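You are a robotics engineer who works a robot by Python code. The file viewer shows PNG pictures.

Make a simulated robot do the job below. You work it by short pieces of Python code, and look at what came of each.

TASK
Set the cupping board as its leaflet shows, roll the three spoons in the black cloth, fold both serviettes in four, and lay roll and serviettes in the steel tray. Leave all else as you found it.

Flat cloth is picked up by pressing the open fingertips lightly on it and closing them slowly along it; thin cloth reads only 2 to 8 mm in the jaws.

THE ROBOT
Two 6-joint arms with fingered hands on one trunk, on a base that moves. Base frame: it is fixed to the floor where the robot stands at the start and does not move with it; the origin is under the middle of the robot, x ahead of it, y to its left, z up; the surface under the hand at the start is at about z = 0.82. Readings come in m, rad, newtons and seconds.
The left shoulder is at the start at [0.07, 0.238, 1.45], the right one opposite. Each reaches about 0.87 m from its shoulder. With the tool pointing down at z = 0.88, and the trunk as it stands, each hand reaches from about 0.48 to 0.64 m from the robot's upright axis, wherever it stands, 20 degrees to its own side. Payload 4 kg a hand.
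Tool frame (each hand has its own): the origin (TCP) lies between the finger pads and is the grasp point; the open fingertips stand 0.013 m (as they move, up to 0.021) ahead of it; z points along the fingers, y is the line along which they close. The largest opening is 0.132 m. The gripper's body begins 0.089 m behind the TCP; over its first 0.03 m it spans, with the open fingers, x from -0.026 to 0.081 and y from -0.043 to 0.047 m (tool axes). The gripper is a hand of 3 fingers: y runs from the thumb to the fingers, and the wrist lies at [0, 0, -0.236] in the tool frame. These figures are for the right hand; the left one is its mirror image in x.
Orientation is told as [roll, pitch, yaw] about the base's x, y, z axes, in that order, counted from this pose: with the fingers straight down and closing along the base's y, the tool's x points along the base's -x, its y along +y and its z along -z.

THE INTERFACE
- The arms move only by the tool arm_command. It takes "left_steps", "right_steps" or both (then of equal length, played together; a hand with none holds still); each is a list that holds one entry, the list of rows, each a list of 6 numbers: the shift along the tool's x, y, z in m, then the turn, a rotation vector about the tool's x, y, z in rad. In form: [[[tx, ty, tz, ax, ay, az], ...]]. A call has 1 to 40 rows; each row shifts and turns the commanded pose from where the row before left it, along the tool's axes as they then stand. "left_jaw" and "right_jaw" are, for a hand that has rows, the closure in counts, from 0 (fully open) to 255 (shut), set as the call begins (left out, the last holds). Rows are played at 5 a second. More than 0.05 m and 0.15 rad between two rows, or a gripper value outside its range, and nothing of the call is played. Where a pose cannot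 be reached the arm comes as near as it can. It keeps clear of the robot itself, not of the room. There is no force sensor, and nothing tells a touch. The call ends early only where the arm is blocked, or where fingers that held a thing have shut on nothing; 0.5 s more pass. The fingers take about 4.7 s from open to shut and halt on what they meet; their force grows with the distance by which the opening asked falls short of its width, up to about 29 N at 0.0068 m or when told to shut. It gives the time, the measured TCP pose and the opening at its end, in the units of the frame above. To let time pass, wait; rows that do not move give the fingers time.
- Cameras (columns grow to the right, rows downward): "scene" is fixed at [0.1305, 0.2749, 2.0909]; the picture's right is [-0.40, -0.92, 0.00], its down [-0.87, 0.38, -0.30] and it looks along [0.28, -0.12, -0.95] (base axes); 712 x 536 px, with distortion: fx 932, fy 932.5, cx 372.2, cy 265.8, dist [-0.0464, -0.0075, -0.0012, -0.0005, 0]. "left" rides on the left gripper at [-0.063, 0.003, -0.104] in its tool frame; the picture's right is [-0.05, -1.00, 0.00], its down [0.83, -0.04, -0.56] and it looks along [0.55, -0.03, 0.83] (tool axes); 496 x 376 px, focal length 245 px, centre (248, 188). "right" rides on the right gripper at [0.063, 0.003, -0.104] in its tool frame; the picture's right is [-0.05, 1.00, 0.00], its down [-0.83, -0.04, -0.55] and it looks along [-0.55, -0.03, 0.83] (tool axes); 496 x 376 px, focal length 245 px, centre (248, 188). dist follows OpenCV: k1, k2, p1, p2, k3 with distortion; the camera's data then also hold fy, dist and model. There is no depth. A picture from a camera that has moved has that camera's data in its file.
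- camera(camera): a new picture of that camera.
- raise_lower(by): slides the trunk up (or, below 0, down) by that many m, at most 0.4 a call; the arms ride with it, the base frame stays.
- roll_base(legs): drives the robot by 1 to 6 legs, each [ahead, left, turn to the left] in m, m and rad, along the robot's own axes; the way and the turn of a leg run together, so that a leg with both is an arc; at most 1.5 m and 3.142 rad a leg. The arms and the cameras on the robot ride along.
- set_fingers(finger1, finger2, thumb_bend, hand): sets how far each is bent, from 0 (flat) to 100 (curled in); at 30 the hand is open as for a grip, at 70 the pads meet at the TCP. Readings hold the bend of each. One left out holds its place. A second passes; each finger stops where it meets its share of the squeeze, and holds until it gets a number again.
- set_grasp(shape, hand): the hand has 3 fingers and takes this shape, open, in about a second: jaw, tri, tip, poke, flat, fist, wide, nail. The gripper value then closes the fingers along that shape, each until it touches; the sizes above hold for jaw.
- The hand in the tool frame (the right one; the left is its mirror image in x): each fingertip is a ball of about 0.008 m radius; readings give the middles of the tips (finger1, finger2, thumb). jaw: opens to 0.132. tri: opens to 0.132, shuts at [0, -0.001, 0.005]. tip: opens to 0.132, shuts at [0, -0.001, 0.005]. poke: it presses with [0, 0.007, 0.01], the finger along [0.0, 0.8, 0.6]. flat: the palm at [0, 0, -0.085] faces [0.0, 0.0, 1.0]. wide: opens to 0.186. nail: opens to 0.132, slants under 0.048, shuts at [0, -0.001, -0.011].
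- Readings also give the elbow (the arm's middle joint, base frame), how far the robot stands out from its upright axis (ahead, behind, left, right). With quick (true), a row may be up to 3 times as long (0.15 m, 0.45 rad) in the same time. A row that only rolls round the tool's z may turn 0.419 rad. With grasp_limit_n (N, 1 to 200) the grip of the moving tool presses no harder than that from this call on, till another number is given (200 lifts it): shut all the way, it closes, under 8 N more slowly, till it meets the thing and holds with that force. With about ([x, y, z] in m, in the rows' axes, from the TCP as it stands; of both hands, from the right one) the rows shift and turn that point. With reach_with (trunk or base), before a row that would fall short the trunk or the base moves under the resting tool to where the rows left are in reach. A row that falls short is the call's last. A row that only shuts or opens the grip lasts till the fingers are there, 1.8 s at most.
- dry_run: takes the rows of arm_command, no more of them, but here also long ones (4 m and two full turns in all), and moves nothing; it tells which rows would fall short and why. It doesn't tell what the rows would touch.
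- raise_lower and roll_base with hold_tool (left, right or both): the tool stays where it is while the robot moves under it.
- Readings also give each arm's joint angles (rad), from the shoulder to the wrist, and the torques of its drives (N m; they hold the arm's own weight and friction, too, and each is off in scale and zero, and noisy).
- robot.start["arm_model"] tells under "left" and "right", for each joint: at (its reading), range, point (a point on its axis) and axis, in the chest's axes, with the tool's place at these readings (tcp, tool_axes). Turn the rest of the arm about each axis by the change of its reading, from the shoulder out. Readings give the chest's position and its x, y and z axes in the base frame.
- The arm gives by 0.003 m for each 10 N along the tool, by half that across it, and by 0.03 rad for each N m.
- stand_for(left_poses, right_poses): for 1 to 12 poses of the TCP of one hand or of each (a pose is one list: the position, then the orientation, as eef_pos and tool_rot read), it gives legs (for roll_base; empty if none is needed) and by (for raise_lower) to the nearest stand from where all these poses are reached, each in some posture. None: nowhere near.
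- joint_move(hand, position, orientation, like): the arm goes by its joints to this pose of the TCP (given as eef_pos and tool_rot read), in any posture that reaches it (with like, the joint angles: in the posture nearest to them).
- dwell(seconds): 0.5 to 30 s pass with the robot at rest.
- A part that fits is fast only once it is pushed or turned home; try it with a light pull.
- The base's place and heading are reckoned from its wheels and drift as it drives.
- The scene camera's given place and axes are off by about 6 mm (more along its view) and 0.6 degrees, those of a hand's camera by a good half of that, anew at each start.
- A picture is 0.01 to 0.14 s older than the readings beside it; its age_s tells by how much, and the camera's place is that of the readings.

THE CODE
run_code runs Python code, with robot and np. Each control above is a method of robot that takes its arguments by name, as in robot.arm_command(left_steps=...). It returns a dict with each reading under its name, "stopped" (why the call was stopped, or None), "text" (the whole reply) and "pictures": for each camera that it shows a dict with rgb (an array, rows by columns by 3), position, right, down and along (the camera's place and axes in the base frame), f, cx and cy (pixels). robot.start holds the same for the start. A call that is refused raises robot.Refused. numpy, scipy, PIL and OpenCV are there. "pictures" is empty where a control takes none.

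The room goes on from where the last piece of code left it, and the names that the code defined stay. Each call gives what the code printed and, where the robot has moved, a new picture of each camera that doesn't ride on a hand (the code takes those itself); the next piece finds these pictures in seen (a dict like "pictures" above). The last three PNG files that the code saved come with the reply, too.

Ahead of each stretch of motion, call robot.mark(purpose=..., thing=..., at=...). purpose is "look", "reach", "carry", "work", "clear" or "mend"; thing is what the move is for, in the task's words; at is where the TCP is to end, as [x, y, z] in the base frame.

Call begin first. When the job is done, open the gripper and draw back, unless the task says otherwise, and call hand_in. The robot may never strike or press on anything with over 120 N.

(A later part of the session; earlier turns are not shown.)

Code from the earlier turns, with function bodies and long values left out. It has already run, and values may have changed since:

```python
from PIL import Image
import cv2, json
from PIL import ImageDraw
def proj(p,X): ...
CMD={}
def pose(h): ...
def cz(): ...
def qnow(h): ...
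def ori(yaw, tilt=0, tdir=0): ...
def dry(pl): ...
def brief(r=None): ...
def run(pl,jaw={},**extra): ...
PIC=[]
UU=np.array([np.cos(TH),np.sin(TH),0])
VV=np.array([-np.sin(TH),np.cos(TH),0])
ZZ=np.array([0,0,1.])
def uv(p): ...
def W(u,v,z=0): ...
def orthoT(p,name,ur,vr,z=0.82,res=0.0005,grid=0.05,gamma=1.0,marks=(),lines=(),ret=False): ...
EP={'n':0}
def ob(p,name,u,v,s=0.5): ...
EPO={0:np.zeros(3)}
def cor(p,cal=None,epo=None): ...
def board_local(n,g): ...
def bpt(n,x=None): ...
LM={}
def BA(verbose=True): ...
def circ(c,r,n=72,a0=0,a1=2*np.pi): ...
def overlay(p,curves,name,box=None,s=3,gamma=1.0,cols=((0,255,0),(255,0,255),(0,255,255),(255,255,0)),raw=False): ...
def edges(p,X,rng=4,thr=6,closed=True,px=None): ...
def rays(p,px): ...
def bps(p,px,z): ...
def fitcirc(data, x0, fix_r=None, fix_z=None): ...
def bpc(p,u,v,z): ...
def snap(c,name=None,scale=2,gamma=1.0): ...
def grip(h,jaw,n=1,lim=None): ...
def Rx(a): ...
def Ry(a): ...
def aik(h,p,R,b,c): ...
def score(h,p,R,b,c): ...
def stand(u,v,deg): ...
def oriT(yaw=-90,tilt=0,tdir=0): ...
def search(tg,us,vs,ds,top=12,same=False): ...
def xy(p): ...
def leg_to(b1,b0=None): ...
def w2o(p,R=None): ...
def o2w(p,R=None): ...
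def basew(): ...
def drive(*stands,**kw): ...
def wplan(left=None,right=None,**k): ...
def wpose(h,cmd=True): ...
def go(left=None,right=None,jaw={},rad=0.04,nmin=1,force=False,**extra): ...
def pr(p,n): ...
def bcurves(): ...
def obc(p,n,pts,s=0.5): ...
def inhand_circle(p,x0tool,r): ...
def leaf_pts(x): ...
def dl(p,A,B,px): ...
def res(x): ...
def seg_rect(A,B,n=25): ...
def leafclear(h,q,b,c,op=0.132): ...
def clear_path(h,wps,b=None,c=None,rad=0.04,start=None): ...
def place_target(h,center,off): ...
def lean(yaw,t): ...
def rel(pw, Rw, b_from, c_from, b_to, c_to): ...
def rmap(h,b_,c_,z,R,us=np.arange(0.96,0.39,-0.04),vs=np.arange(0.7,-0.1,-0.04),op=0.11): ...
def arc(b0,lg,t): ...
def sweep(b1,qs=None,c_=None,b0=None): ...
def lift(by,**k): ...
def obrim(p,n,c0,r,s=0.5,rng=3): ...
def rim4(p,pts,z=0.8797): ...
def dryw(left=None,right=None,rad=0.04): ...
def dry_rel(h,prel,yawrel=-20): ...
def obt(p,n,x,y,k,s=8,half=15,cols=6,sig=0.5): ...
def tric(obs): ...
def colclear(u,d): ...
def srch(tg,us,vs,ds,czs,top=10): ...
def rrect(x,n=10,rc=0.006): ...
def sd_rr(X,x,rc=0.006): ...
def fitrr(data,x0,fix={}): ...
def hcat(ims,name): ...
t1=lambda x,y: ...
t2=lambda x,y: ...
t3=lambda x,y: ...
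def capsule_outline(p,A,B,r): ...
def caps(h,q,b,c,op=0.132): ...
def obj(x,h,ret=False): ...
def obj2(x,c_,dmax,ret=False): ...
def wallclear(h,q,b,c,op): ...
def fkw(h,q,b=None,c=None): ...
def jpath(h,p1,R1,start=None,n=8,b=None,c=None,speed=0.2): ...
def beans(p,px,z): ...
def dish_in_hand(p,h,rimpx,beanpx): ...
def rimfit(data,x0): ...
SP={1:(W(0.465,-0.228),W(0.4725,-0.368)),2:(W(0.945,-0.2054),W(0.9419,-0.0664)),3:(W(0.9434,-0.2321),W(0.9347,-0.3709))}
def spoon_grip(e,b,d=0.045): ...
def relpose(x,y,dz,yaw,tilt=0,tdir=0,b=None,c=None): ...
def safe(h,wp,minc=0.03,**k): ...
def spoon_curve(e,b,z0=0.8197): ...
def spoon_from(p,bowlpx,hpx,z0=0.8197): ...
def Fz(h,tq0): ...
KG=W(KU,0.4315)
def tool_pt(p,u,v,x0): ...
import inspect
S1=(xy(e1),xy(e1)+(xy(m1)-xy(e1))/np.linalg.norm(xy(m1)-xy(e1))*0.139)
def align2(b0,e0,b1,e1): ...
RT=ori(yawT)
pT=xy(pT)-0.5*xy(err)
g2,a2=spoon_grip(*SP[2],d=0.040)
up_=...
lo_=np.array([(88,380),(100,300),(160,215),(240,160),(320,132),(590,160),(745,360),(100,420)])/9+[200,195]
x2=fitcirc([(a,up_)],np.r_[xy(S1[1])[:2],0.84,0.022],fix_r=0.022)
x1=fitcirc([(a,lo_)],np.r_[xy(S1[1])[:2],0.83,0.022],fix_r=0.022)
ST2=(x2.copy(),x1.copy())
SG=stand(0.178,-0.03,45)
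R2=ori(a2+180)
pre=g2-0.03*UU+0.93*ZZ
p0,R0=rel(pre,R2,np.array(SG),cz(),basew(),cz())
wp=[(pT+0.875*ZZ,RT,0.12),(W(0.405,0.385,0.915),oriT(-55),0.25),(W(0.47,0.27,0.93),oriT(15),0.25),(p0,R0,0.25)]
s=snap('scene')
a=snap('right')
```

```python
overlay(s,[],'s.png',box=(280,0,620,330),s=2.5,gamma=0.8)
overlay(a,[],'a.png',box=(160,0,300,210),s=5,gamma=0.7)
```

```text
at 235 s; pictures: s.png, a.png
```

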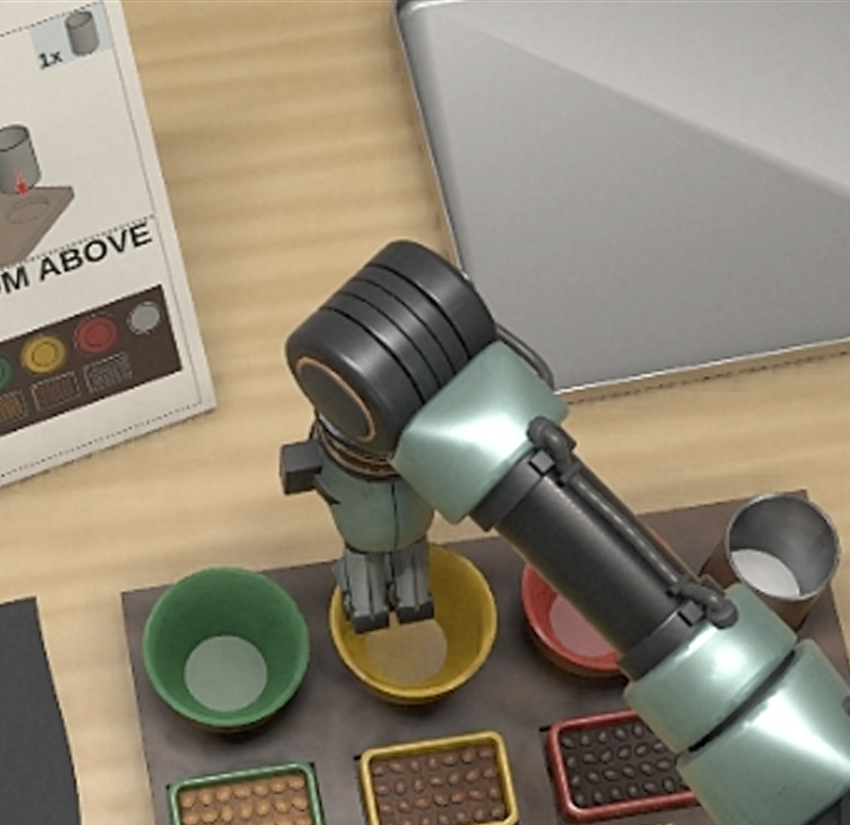

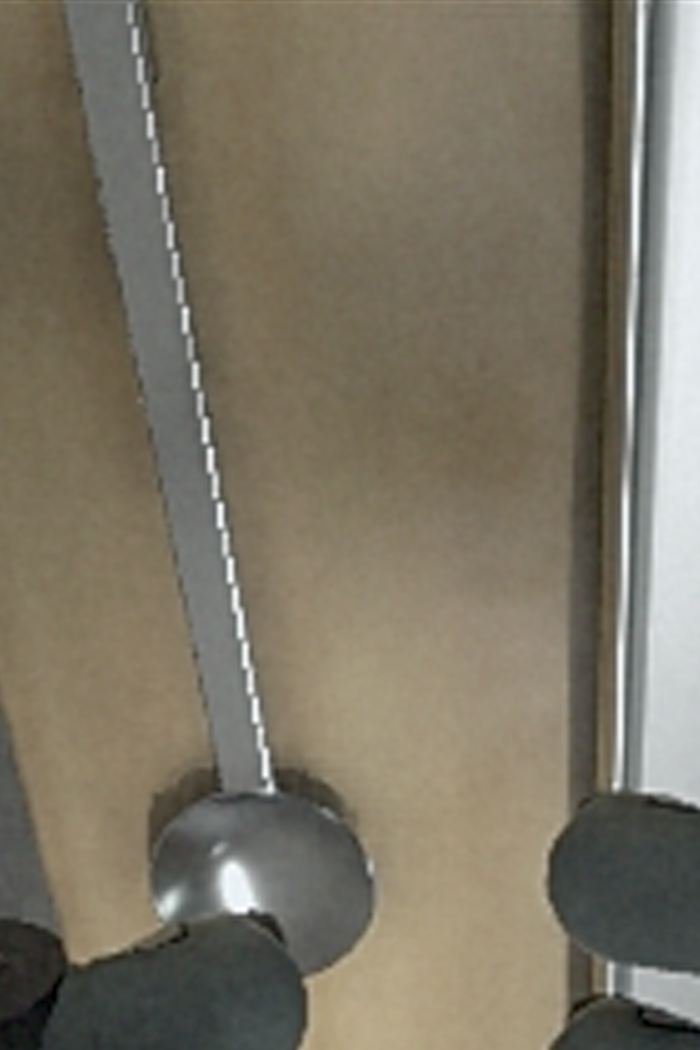

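```python
import types,dis
def used_globals():
    out={}
    def walk(c,acc):
        for i in dis.get_instructions(c):
            if i.opname=='LOAD_GLOBAL': acc.add(i.argval)
        for k in c.co_consts:
            if isinstance(k,types.CodeType): walk(k,acc)
    G=globals()
    for n,f in list(G.items()):
        if isinstance(f,types.FunctionType) and f.__globals__ is G:
            acc=set(); walk(f.__code__,acc)
            for g in acc:
                if g in G and not callable(G[g]) and not isinstance(G[g],types.ModuleType): out.setdefault(g,[]).append(n)
    return out
UG=used_globals(); print({k:v[:4] for k,v in UG.items()})
```

```text
{'R0': ['rpy2R', 'R2rpy'], 'JI': ['fk', 'ik', 'margin', 'Fz'], 'MD': ['fk', 'ik', 'margin', 'ikw'], 'ST': ['cz', 'upd', 'pose', 'base'], 'CMD': ['start_pose', 'run', 'drive', 'lift'], 'robot': ['dry', 'run', '_snap', 'grip'], 'EP': ['snap', 'w2o', 'o2w', 'basew'], 'VV': ['uv', 'W', 'orthoT'], 'UU': ['uv', 'W', 'orthoT', 'wallclear'], 'ZZ': ['W', 'orthoT', 'search', 'leaf_pts'], 'OBS': ['ob', 'BA'], 'EPB': ['cor', 'w2o', 'o2w', 'drive'], 'CAL': ['cor', 'BA'], 'EPO': ['cor', 'BA', 'w2o', 'o2w'], 'BP': ['bpt', 'BA', 'obc'], 'PIC': ['BA', '_snap', 'res'], 'LM': ['BA', 'pr'], 'EXTRA': ['BA'], 'TIPS': ['grip'], 'Z0': ['aik'], 'TH': ['stand', 'oriT', 'drive', 'sweep'], 'CZ': ['search'], 'S1': ['res', 't3'], 'L0': ['res'], 'LEAF': ['seg_rect'], 'RD': ['obj'], 'RDY': ['obj'], 'P9': ['t1'], 'P13': ['t2']}
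at 235 s; pictures: none, as the robot has not moved
```

```python
R0=np.diag([-1.,1.,-1.]); CMD.clear()
print(pose('right'))
print(np.round(aik('right',*wpose('right',False),basew(),cz())-qnow('right'),3))
a=snap('right')
bp=np.array([(152,880),(165,840),(200,805),(250,792),(300,800),(345,825),(370,865),(374,900),(358,945),(320,972)])/5+[160,0]
hp=np.array([(103,10),(134,210),(167,400)])/5+[160,0]
sp=spoon_from(a,bp,hp); print(uv(sp[0]),uv(sp[1]))
rim=bps(a,np.array([(640,10),(632,400),(624,780)])/5+[160,0],0.843); print([uv(k) for k in rim])
edge=bps(a,np.array([(123,0),(150,140),(220,375)]),0.8195); print([uv(k) for k in edge])
overlay(a,[spoon_curve(*sp)],'a.png',box=(160,0,300,210),s=5,gamma=0.7)
```

```text
(array([ 0.8751, -0.2753,  0.9271]), array([[-0.1719, -0.9851, -0.002 ],
       [-0.9851,  0.1719,  0.0003],
       [ 0.    ,  0.002 , -1.    ]]))
[ 0.018 -0.018  0.    -0.021 -0.024 -0.002 -0.018]
pic right 83
fit [ 0.9146 -0.2625  0.83    0.0215] inl 1.0
[ 0.9577 -0.1959] [ 0.9498 -0.0571]
[array([ 0.887 , -0.1909]), array([ 0.8854, -0.1461]), array([ 0.8833, -0.0856])]
[array([ 0.9979, -0.1968]), array([ 1.0054, -0.0939]), array([0.9915, 0.4457])]
at 235 s; pictures: a.png
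```

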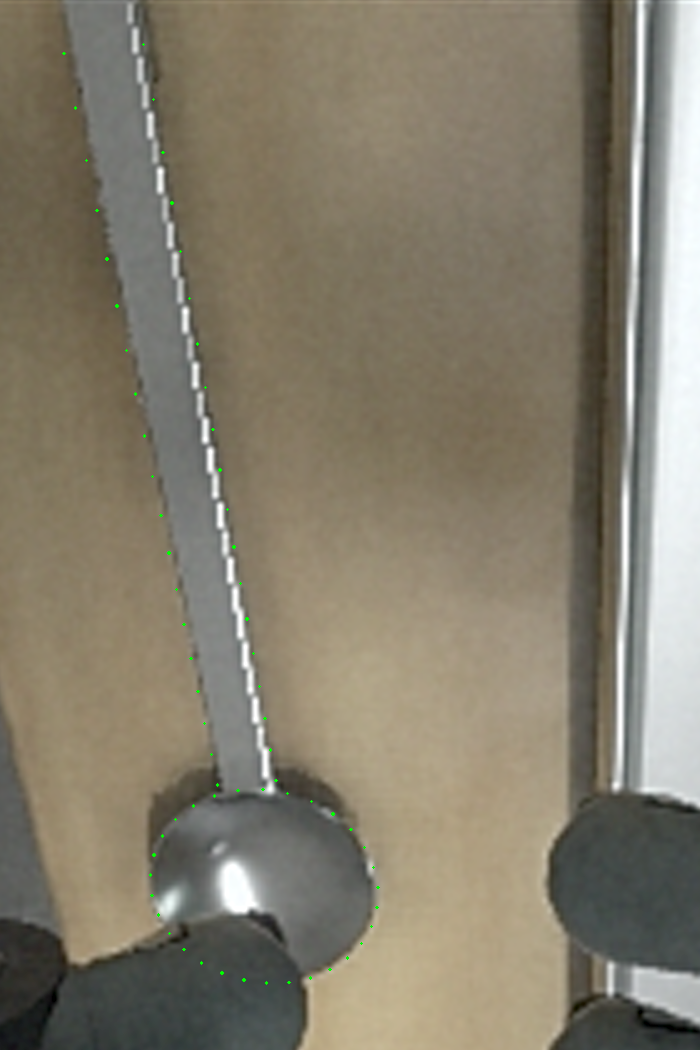

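```python
SP[2]=sp; g2,a2=spoon_grip(*sp,d=0.040); RS=ori(a2+180)
wp=[(g2+0.868*ZZ,RS,0.12),(g2+0.83*ZZ,RS,0.07),(g2+0.8152*ZZ,RS,0.025)]
safe('right',wp,rad=0.02,op=0.03)
robot.mark(purpose='reach',thing='spoon',at=(g2+0.8155*ZZ).tolist())
r=go(right=wp,rad=0.02)
brief()
a=snap('right'); overlay(a,[spoon_curve(*SP[2]),[g2+0.826*ZZ]],'a.png',s=2,gamma=0.7)
```

```text
right rows 9 margin 0.12 leaflet (0.312, 'wrist', [0.951, -0.097])
  right at [ 0.9126 -0.2668  0.817 ] err mm [-2.   1.3  1.8] deg 0.81 open 0.0224 bend [69.0, 69.0, 53.0] cz 1.3053
t 236.8 stopped None base [0.1688, -0.0601, 0.588] cz 1.3053 out [0.56, 0.27, 0.42, 0.66]
  left [0.366, 0.4373, 0.9343] [0.586, -0.126, -0.637] open 0.0909 bend [43.0, 43.0, 42.0] q [-0.246, 0.367, 0.0, 2.353, 0.157, -1.504, 0.616]
  right [0.9126, -0.2668, 0.817] [-0.014, 0.002, 1.435] open 0.0224 bend [69.0, 69.0, 53.0] q [0.539, 0.672, 0.0, 0.815, 0.562, -1.471, -2.857]
pic right 84
at 237 s; pictures: scene, a.png
```

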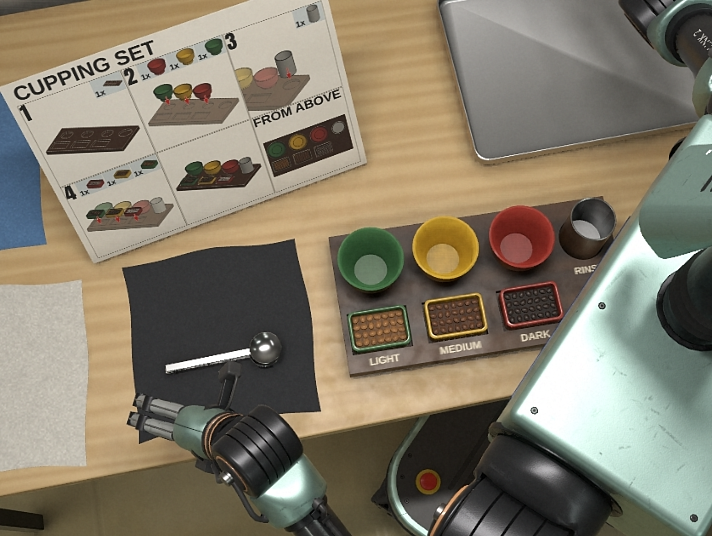

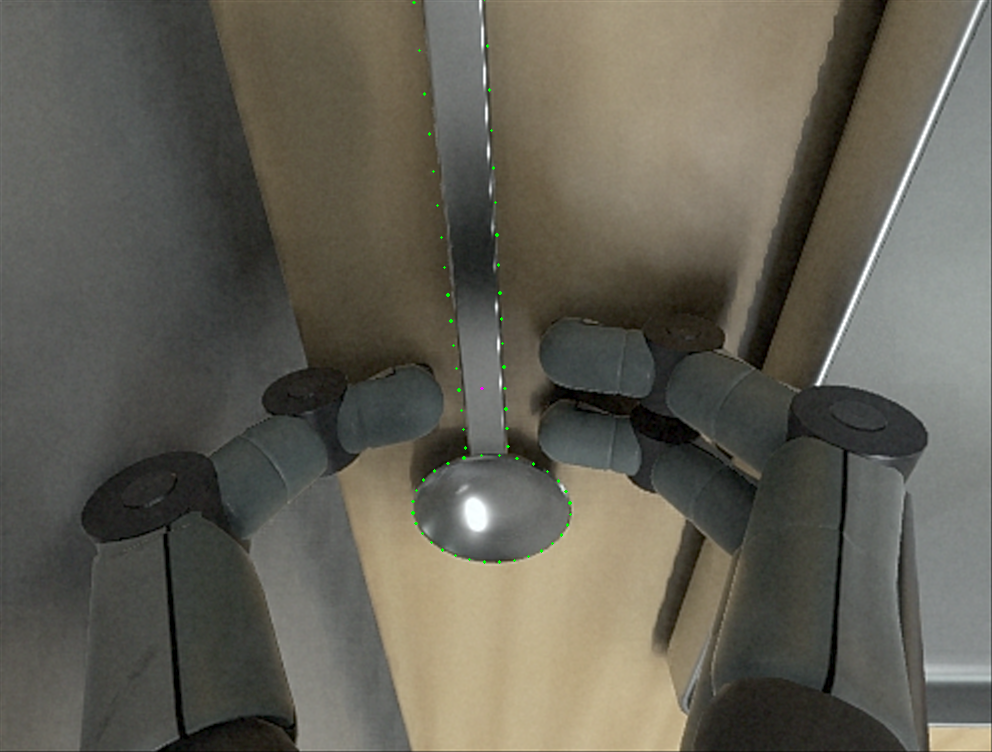

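```python
r=grip('right',255,1,lim=5)
robot.mark(purpose='carry',thing='spoon',at=(xy(KG)+0.843*ZZ).tolist())
r=go(right=[(g2+0.84*ZZ,RS,0.04),(g2-0.02*UU+0.93*ZZ,RS,0.12)],rad=0.01)
a=snap('right','a.png',2,0.7); brief()
sweep(stand(-0.25,0.22,45))
```

```text
grip right t 238.4 open 0.0079 bend [74.0, 73.0, 89.0] tips [[0.0122, 0.0106, -0.0123], [-0.0117, 0.0101, -0.0115], [-0.0001, -0.0132, -0.0134]] None
  right at [ 0.8949 -0.2633  0.931 ] err mm [-0.1  1.   1. ] deg 0.26 open 0.0064 bend [73.0, 74.0, 58.0] cz 1.3052
pic right 85
t 240.5 stopped None base [0.1689, -0.0601, 0.588] cz 1.3052 out [0.55, 0.27, 0.42, 0.64]
  left [0.3676, 0.4368, 0.9342] [0.586, -0.124, -0.637] open 0.0909 bend [43.0, 43.0, 42.0] q [-0.248, 0.367, 0.0, 2.354, 0.157, -1.504, 0.616]
  right [0.8949, -0.2633, 0.931] [-0.003, 0.0, 1.433] open 0.0064 bend [73.0, 74.0, 58.0] q [0.44, 0.84, 0.0, 1.243, 0.757, -1.775, -2.662]
base [ 0.18  -0.035] col 0.034 | l tcp [0.28 0.49] z 0.94 leaf (0.264, 'f1') wall 0.69 | r tcp [ 0.93 -0.1 ] z 0.93 leaf (0.311, 'hand') wall -0.00
base [0.109 0.008] col 0.106 | l tcp [0.21 0.53] z 0.94 leaf (0.322, 'f1') wall 0.76 | r tcp [ 0.86 -0.06] z 0.93 leaf (0.244, 'hand') wall 0.07
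base [0.037 0.05 ] col 0.178 | l tcp [0.14 0.58] z 0.94 leaf (0.389, 'f1') wall 0.83 | r tcp [ 0.79 -0.01] z 0.93 leaf (0.185, 'hand') wall 0.14
base [-0.035  0.093] col 0.249 | l tcp [0.07 0.62] z 0.94 leaf (0.461, 'f1') wall 0.91 | r tcp [0.72 0.03] z 0.93 leaf (0.135, 'hand') wall 0.21
base [-0.106  0.135] col 0.321 | l tcp [-0.01  0.66] z 0.94 leaf (0.537, 'f1') wall 0.98 | r tcp [0.65 0.07] z 0.93 leaf (0.11, 'hand') wall 0.28
base [-0.178  0.178] col 0.392 | l tcp [-0.08  0.7 ] z 0.94 leaf (0.614, 'cam') wall 1.05 | r tcp [0.57 0.12] z 0.93 leaf (0.072, 'f2') wall 0.36
base [-0.25  0.22] col 0.464 | l tcp [-0.15  0.75] z 0.94 leaf (0.685, 'cam') wall 1.12 | r tcp [0.5  0.16] z 0.93 leaf (0.086, 'f2') wall 0.43
at 240 s; pictures: scene, a.png
```

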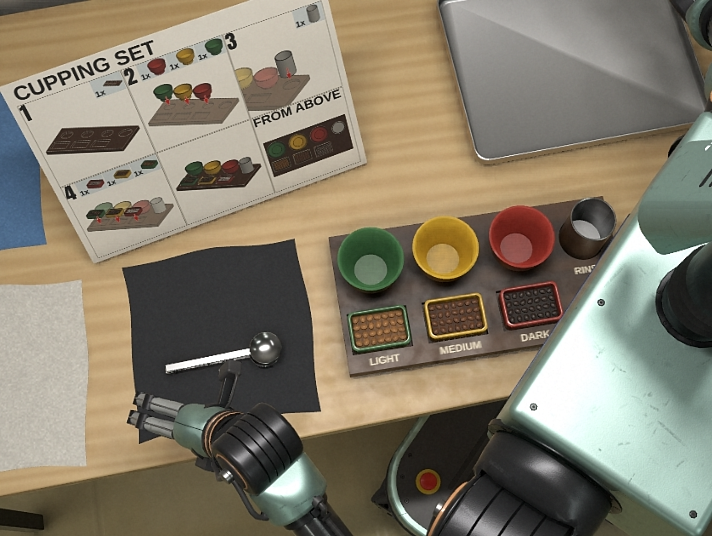

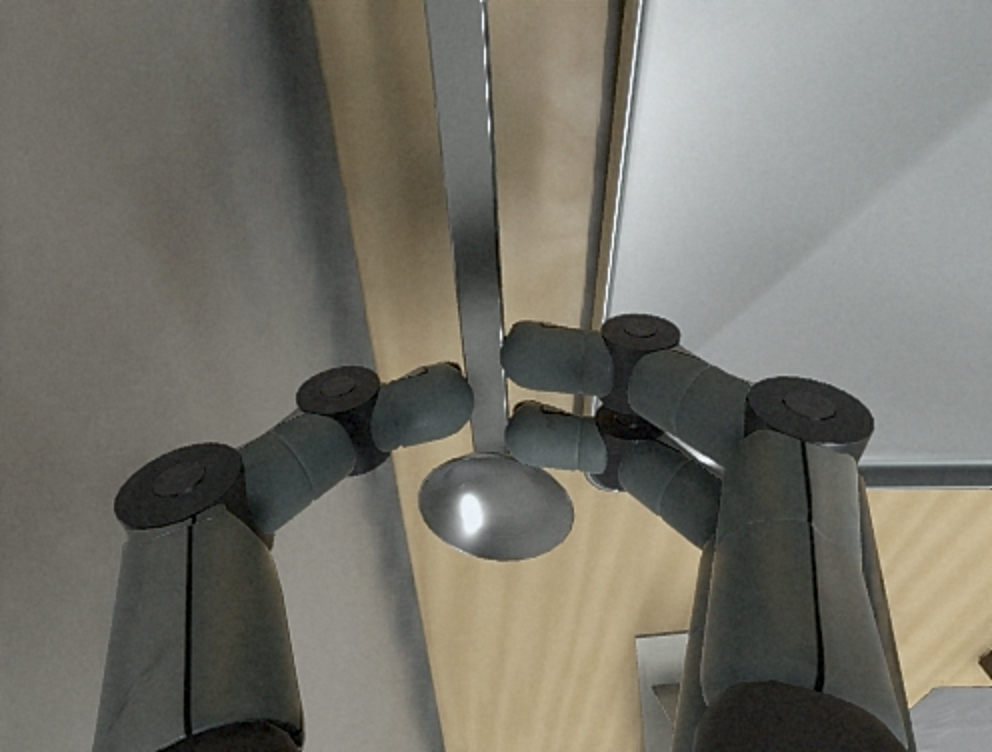

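```python
r=drive(stand(-0.25,0.21,45))
a=snap('right'); overlay(a,bcurves(),'a.png',s=2,gamma=0.7); brief(); print(uv(wpose('right')[0]))
```

```text
legs [[-0.133  0.477  0.006]] stopped None now [-0.2568  0.2139] deg 44.9 ep 16 t 243.8
pic right 86
t 243.8 stopped None base [-0.2129, 0.2674, 0.592] cz 1.3052 out [0.55, 0.26, 0.42, 0.64]
  left [-0.0165, 0.768, 0.9343] [0.586, -0.124, -0.634] open 0.0909 bend [43.0, 43.0, 42.0] q [-0.248, 0.367, 0.0, 2.354, 0.157, -1.504, 0.618]
  right [0.5121, 0.069, 0.9312] [-0.004, 0.0, 1.437] open 0.0059 bend [73.0, 73.0, 58.0] q [0.436, 0.841, 0.0, 1.244, 0.761, -1.775, -2.66]
[0.4927 0.1572]
at 244 s; pictures: scene, a.png
```

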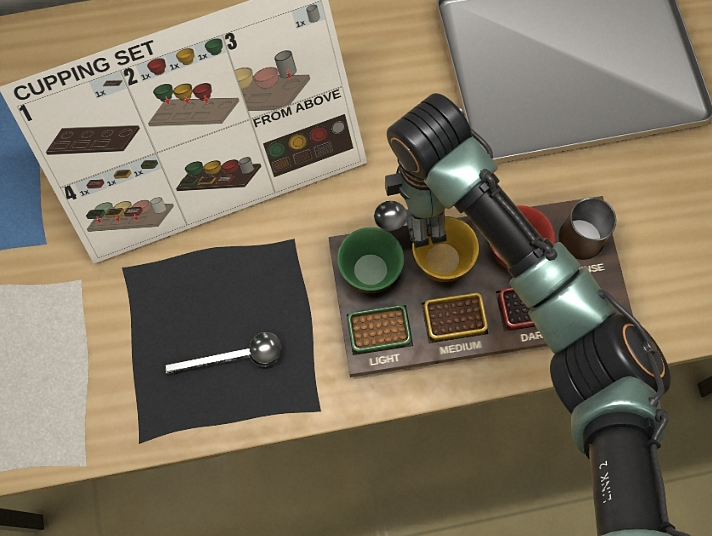

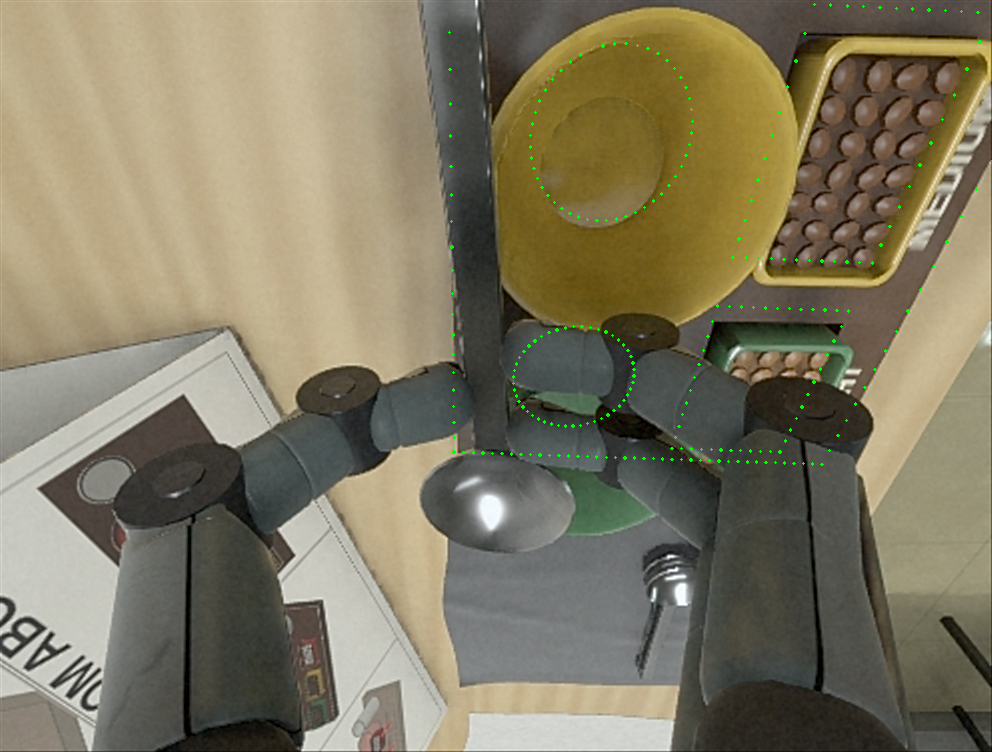

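```python
ob(a,'R1FR',713/2,323/2,0.8); ob(a,'R1NR',841/2,324/2,0.8); ob(a,'R2FR',802/2,34/2,0.8); ob(a,'lJ',231/2,326/2,1.0) if False else None
old=EPO[EP['n']].copy(); BA(False); print(old,EPO[EP['n']])
overlay(a,bcurves(),'b.png',s=2,gamma=0.7)
KG3=W(0.3705,0.3835+0.038)
wp=[(W(0.47,0.27,0.932),oriT(68),0.25),(W(0.41,0.375,0.925),oriT(25),0.25),(KG3+0.895*ZZ,oriT(-40),0.2),(KG3+0.872*ZZ,oriT(-89),0.1)]
safe('right',wp,op=0.02,rad=0.04)
r=go(right=wp,rad=0.04)
a=snap('right'); overlay(a,bcurves(),'a.png',s=2,gamma=0.7); s=snap('scene'); overlay(s,[],'s.png',box=(150,320,290,400),s=6,gamma=0.8); brief()
```

```text
[ 0.0088 -0.0027 -0.0278] [ 0.0083 -0.0049 -0.0363]
right rows 28 margin 0.09 leaflet (0.128, 'f2', [0.485, 0.188])
  right at [0.4426 0.3594 0.8725] err mm [ 0.4 -0.1  0.5] deg 0.38 open 0.0062 bend [73.0, 73.0, 58.0] cz 1.3052
pic right 87
pic scene 88
t 249.8 stopped None base [-0.213, 0.2674, 0.592] cz 1.3052 out [0.66, 0.26, 0.42, 0.35]
  left [-0.0163, 0.7684, 0.934] [0.586, -0.124, -0.634] open 0.0909 bend [43.0, 43.0, 42.0] q [-0.25, 0.368, 0.0, 2.356, 0.157, -1.504, 0.618]
  right [0.4426, 0.3594, 0.8725] [-0.005, -0.004, -1.738] open 0.0062 bend [73.0, 73.0, 58.0] q [0.62, 0.122, 0.0, 1.19, 0.105, -1.815, 0.716]
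at 250 s; pictures: scene, b.png, a.png, s.png
```

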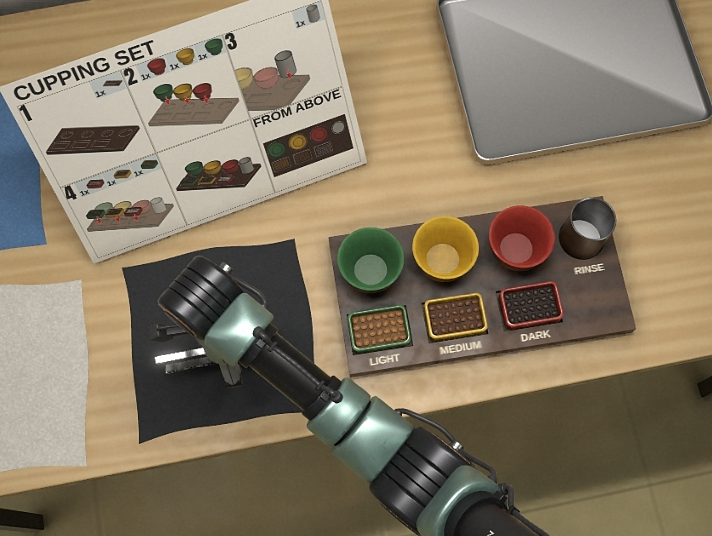

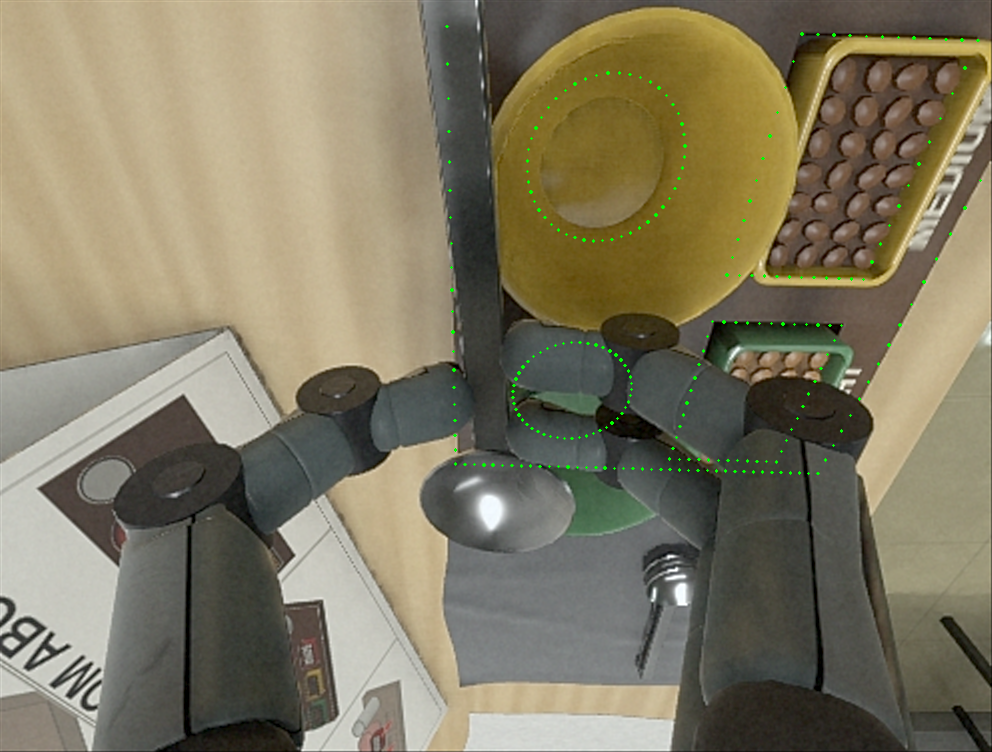

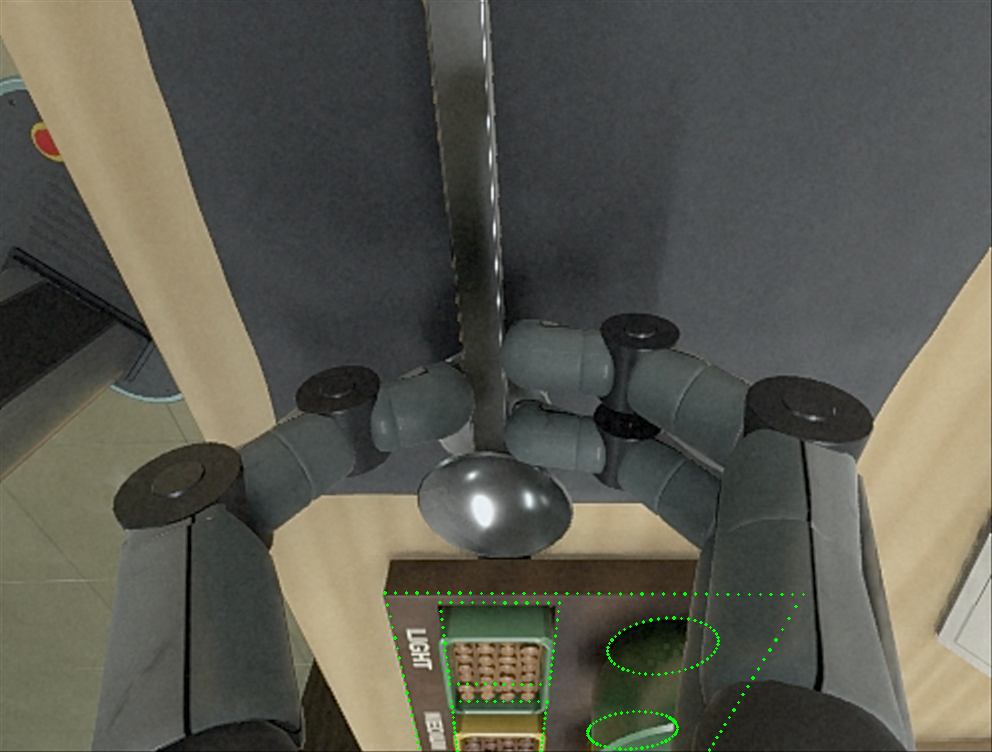

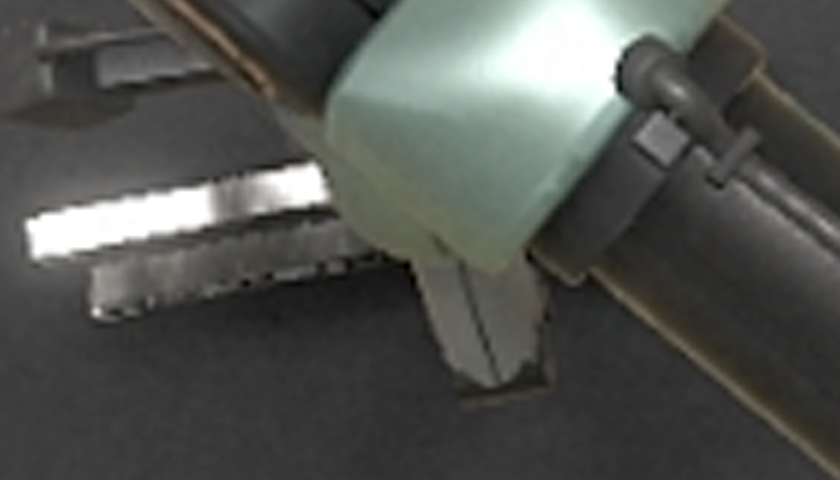

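```python
pt,Rt=wpose('right',False); print(uv(pt),pt[2])
bp=np.array([(418,500),(428,473),(455,456),(490,452),(530,459),(558,480),(573,510),(563,537),(535,552),(500,557),(460,548),(430,528)])/2
xh=fitcirc([(a,bp)],np.r_[xy(pt-0.038*VV)[:2],pt[2]+0.013,0.022],fix_r=0.022); print('held bowl',uv(xh[:3]),xh[2]-pt[2])
for dz in (0.005,0.01,0.015,0.02):
    e=bps(s,np.array([[150+27/6,320+241/6]]),pt[2]+dz)[0]; m=bps(s,np.array([[150+322/6,320+182/6]]),pt[2]+0.01)[0]; print(dz,uv(e),uv(m),np.linalg.norm(xy(e)-xy(xh[:3])))
for z in (0.835,0.838):
    e=bps(s,np.array([[150+93/6,320+287/6]]),z)[0]; m=bps(s,np.array([[150+345/6,320+237/6]]),z)[0]; print('stack',uv(e),uv(m))
overlay(a,[circ(xh[:3],0.022,40),circ(ST2[0][:3],0.022,40),circ(ST2[1][:3],0.022,40)],'a.png',box=(190,150,310,290),s=7,gamma=0.6)
```

```text
[0.3709 0.4215] 0.8725
fit [0.4454 0.2919 0.883  0.022 ] inl 0.54
held bowl [0.3711 0.3818] 0.010493827577967574
0.005 [0.3742 0.5266] [0.3739 0.46  ] 0.1447782653660922
0.01 [0.3729 0.5257] [0.3739 0.46  ] 0.14381473535650052
0.015 [0.3717 0.5247] [0.3739 0.46  ] 0.14286193981365788
0.02 [0.3704 0.5238] [0.3739 0.46  ] 0.14192009493865712
stack [0.3714 0.5211] [0.3721 0.4629]
stack [0.3707 0.5206] [0.3714 0.4625]
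at 250 s; pictures: a.png
```

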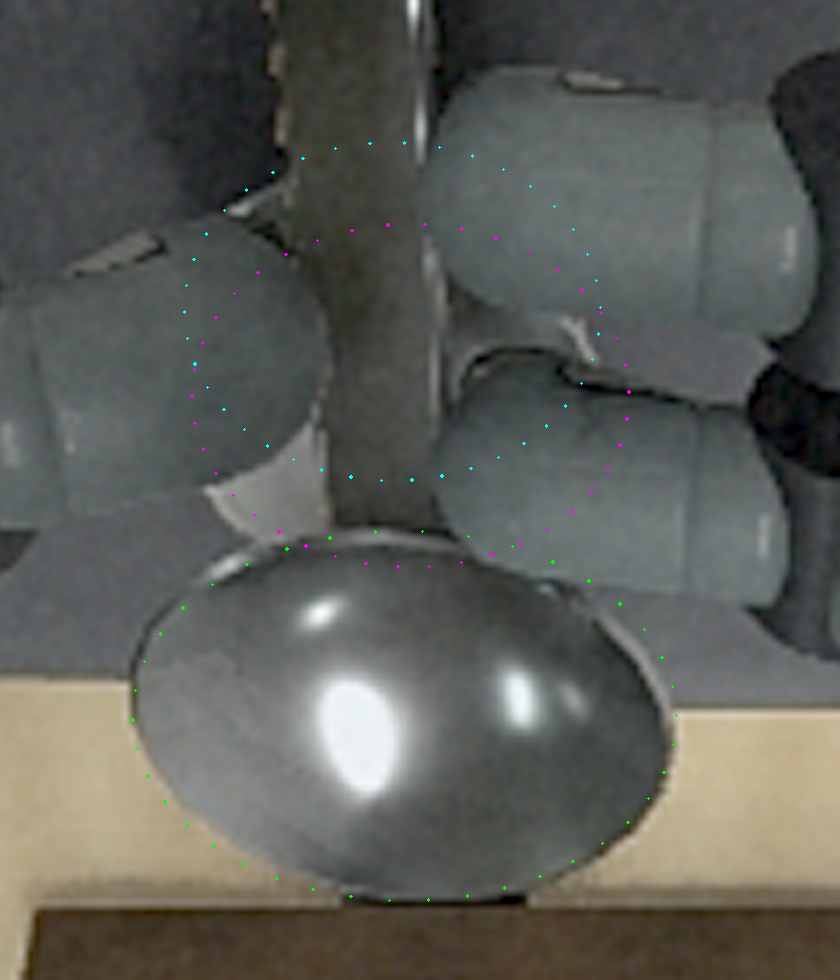

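```python
pc,Rc=wpose('right'); pT=xy(pc)-0.0012*UU-0.0008*VV
r=go(right=[(pT+0.853*ZZ,Rc,0.05),(pT+0.8432*ZZ,Rc,0.02)],rad=0.005)
a=snap('right','a.png',2,0.7); s=snap('scene'); overlay(s,[],'s.png',box=(150,320,290,400),s=6,gamma=0.8); print(uv(wpose('right',False)[0]))
```

```text
right at [0.4412 0.3595 0.8433] err mm [0.3 0.6 0.1] deg 0.37 open 0.0064 bend [73.0, 73.0, 89.0] cz 1.3052
pic right 89
pic scene 90
[0.3695 0.4213]
at 252 s; pictures: scene, a.png, s.png
```

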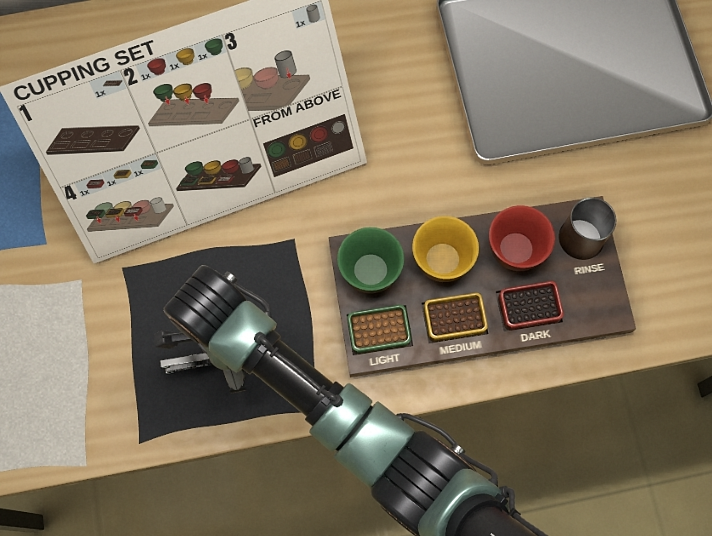

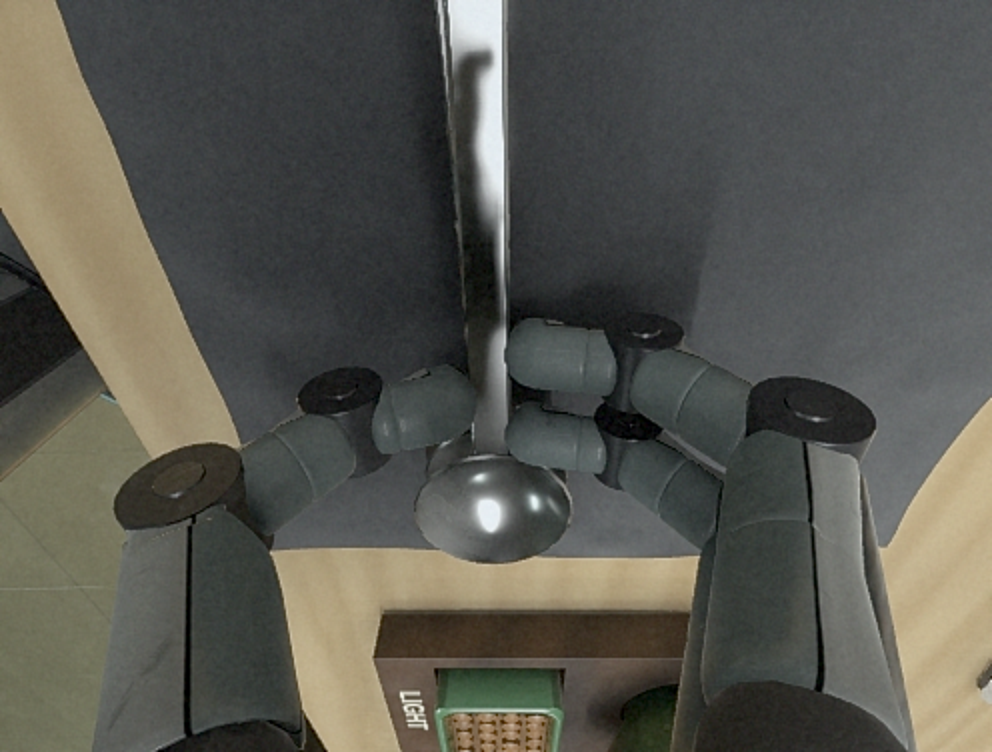

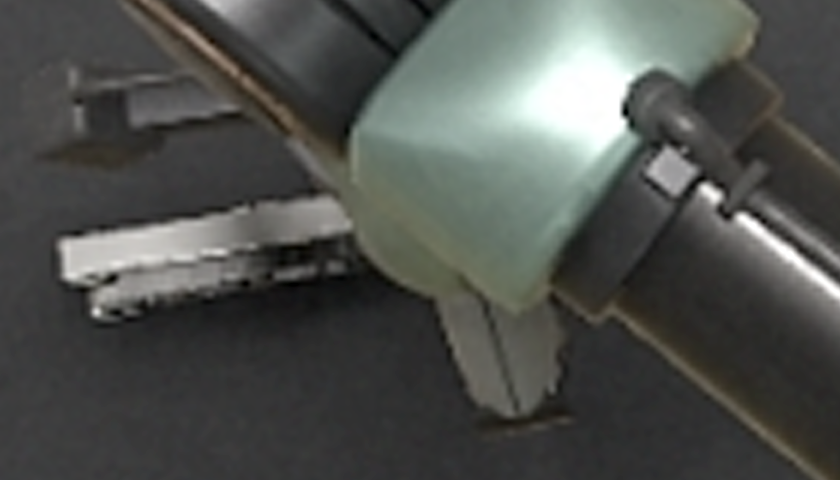

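```python
robot.mark(purpose='clear',thing='spoon',at=(pT+0.90*ZZ).tolist())
r=grip('right',210,1)
a=snap('right','a.png',2,0.7); s=snap('scene'); overlay(s,[],'s.png',box=(150,320,290,400),s=6,gamma=0.8)
```

```text
grip right t 253.4 open 0.0231 bend [69.0, 68.0, 52.0] tips [[0.0118, 0.0196, -0.0107], [-0.012, 0.0205, -0.0113], [0.0001, -0.0207, -0.012]] None
pic right 91
pic scene 92
at 253 s; pictures: scene, a.png, s.png
```

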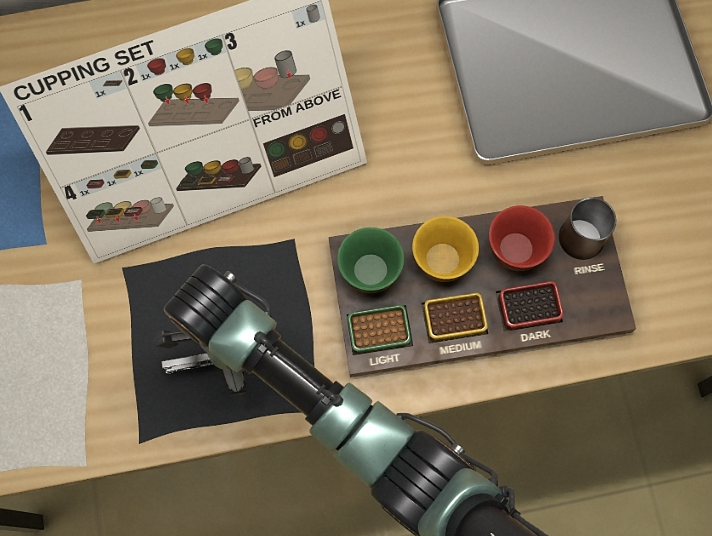

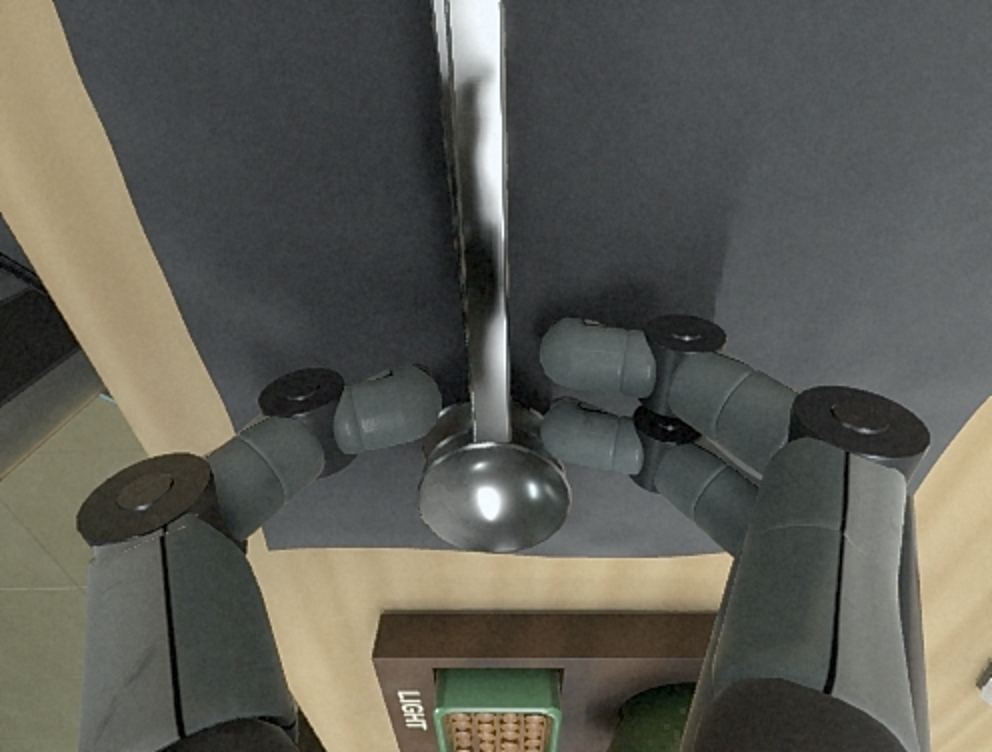

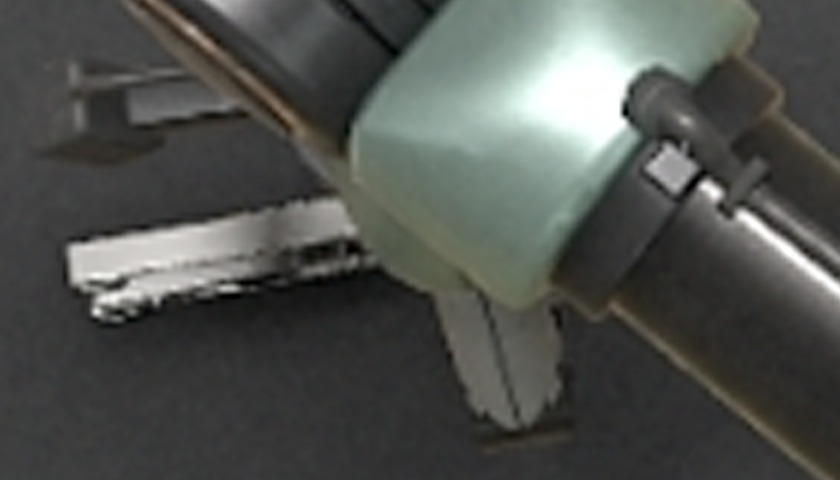

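```python
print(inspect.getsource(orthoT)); print(type(PIC))
p81=PIC[81]
def ortho_arr(p,ur,vr,z,res):
    us=np.arange(ur[1],ur[0],-res); vs=np.arange(vr[1],vr[0],-res)
    U,V=np.meshgrid(us,vs,indexing='ij'); P=U[...,None]*UU+V[...,None]*VV+z*ZZ+(W(0,0,0))
    px=proj(cor(p),P.reshape(-1,3)).reshape(*U.shape,2).astype(np.float32)
    return cv2.remap(p['rgb'].astype(np.float32),px[...,0],px[...,1],cv2.INTER_CUBIC),us,vs
im,us,vs=ortho_arr(p81,(0.255,0.545),(0.29,0.60),0.8205,0.0004)
g=im.mean(2); m=g<95
from scipy import ndimage as ndi
lab,n=ndi.label(m); m=ndi.binary_fill_holes(lab==lab[200,400])
for v in (0.33,0.345,0.36,0.383,0.41,0.445,0.48,0.52,0.547,0.56):
    j=np.argmin(abs(vs-v)); i=np.where(m[:,j])[0]; print('v',v,'u %.4f %.4f'%(us[i[-1]],us[i[0]]))
for u in (0.29,0.30,0.33,0.37,0.40,0.44,0.48,0.51,0.52):
    i=np.argmin(abs(us-u)); j=np.where(m[i])[0]; print('u',u,'v %.4f %.4f'%(vs[j[-1]],vs[j[0]]))
Image.fromarray(np.clip(im*1.3,0,255).astype(np.uint8)).save('o.png')
# look for mesh kinks along the near edge in a hand picture
im2,us2,vs2=ortho_arr(PIC[87],(0.265,0.305),(0.32,0.47),0.8205,0.0001)
g2_=im2.mean(2); th=(np.median(g2_[:20])+np.median(g2_[-20:]))/2
ed=np.array([(np.clip((g2_[:,j]-np.median(g2_[:20,j]))/(np.median(g2_[-20:,j])-np.median(g2_[:20,j])+1e-6),0,1)).sum() for j in range(g2_.shape[1])])*0.1
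import matplotlib; matplotlib.use('Agg'); import matplotlib.pyplot as plt
plt.figure(figsize=(10,4)); plt.plot(vs2,ed); plt.savefig('e.png')
```

```text
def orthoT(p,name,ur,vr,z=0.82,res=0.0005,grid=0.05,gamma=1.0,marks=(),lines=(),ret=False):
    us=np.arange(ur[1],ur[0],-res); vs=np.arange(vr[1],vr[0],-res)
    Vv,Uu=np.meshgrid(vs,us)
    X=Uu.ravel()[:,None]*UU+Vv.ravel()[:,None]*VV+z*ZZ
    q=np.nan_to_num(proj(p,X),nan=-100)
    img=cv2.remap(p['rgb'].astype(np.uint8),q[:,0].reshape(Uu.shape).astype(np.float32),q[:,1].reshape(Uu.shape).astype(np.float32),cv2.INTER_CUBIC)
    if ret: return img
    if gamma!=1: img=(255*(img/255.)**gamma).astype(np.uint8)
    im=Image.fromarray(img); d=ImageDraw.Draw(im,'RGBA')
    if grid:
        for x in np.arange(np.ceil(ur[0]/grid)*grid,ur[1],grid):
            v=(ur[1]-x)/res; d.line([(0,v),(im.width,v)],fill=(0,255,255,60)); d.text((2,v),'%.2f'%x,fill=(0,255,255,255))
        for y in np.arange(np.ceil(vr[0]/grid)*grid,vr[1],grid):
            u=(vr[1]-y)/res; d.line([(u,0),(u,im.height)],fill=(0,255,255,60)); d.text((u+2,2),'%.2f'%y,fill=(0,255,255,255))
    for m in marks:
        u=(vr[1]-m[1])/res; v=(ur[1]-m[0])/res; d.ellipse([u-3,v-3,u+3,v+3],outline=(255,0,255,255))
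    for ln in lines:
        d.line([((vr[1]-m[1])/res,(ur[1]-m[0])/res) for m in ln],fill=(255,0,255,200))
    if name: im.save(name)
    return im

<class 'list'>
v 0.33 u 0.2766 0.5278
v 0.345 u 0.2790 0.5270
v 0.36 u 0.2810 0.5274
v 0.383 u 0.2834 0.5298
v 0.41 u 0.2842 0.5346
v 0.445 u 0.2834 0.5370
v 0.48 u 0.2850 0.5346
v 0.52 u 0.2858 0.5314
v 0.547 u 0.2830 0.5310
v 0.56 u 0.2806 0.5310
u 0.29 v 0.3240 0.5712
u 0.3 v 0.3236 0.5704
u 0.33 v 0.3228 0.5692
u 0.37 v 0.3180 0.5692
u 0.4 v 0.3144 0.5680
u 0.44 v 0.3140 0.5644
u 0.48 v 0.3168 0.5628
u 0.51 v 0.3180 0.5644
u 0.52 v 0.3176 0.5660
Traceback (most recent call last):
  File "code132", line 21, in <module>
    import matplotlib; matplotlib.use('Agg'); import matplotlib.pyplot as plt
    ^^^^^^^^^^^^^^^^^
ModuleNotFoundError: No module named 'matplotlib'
at 253 s; pictures: o.png
```

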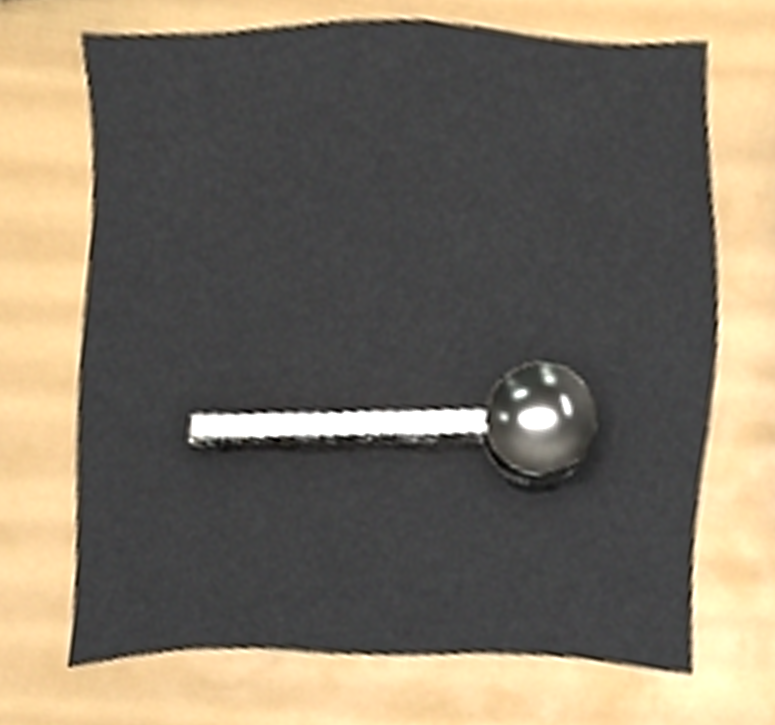

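```python
def plot(curves,name,size=(1000,500)):
    allp=np.vstack([np.c_[c[0],c[1]] for c in curves]); lo=allp.min(0); hi=allp.max(0)
    im=Image.new('RGB',size,'white'); d=ImageDraw.Draw(im)
    f=lambda x,y:(30+(x-lo[0])/(hi[0]-lo[0]+1e-12)*(size[0]-60),size[1]-30-(y-lo[1])/(hi[1]-lo[1]+1e-12)*(size[1]-60))
    for k,c in enumerate(curves): d.line([f(x,y) for x,y in zip(c[0],c[1])],fill=['red','blue','green','black'][k%4])
    for x in np.linspace(lo[0],hi[0],11): d.text((f(x,lo[1])[0]-10,size[1]-20),'%.3f'%x,fill='black')
    for y in np.linspace(lo[1],hi[1],6): d.text((0,f(lo[0],y)[1]),'%.2f'%y,fill='black')
    im.save(name)
cs=[]
for k in (87,75,89):
    im2,us2,vs2=ortho_arr(PIC[k],(0.270,0.292),(0.335,0.46),0.8205,0.0001); g2_=im2[...,0]
    lo=np.median(g2_[:20],0); hi=np.median(g2_[-20:],0)
    ed=np.clip((g2_-lo)/(hi-lo+1e-6),0,1).sum(0)*0.1; ok=hi-lo>40
    cs.append((vs2[ok],ndi.gaussian_filter1d(ed,6)[ok]))
plot(cs,'e.png')
```

```text
at 253 s; pictures: e.png
```

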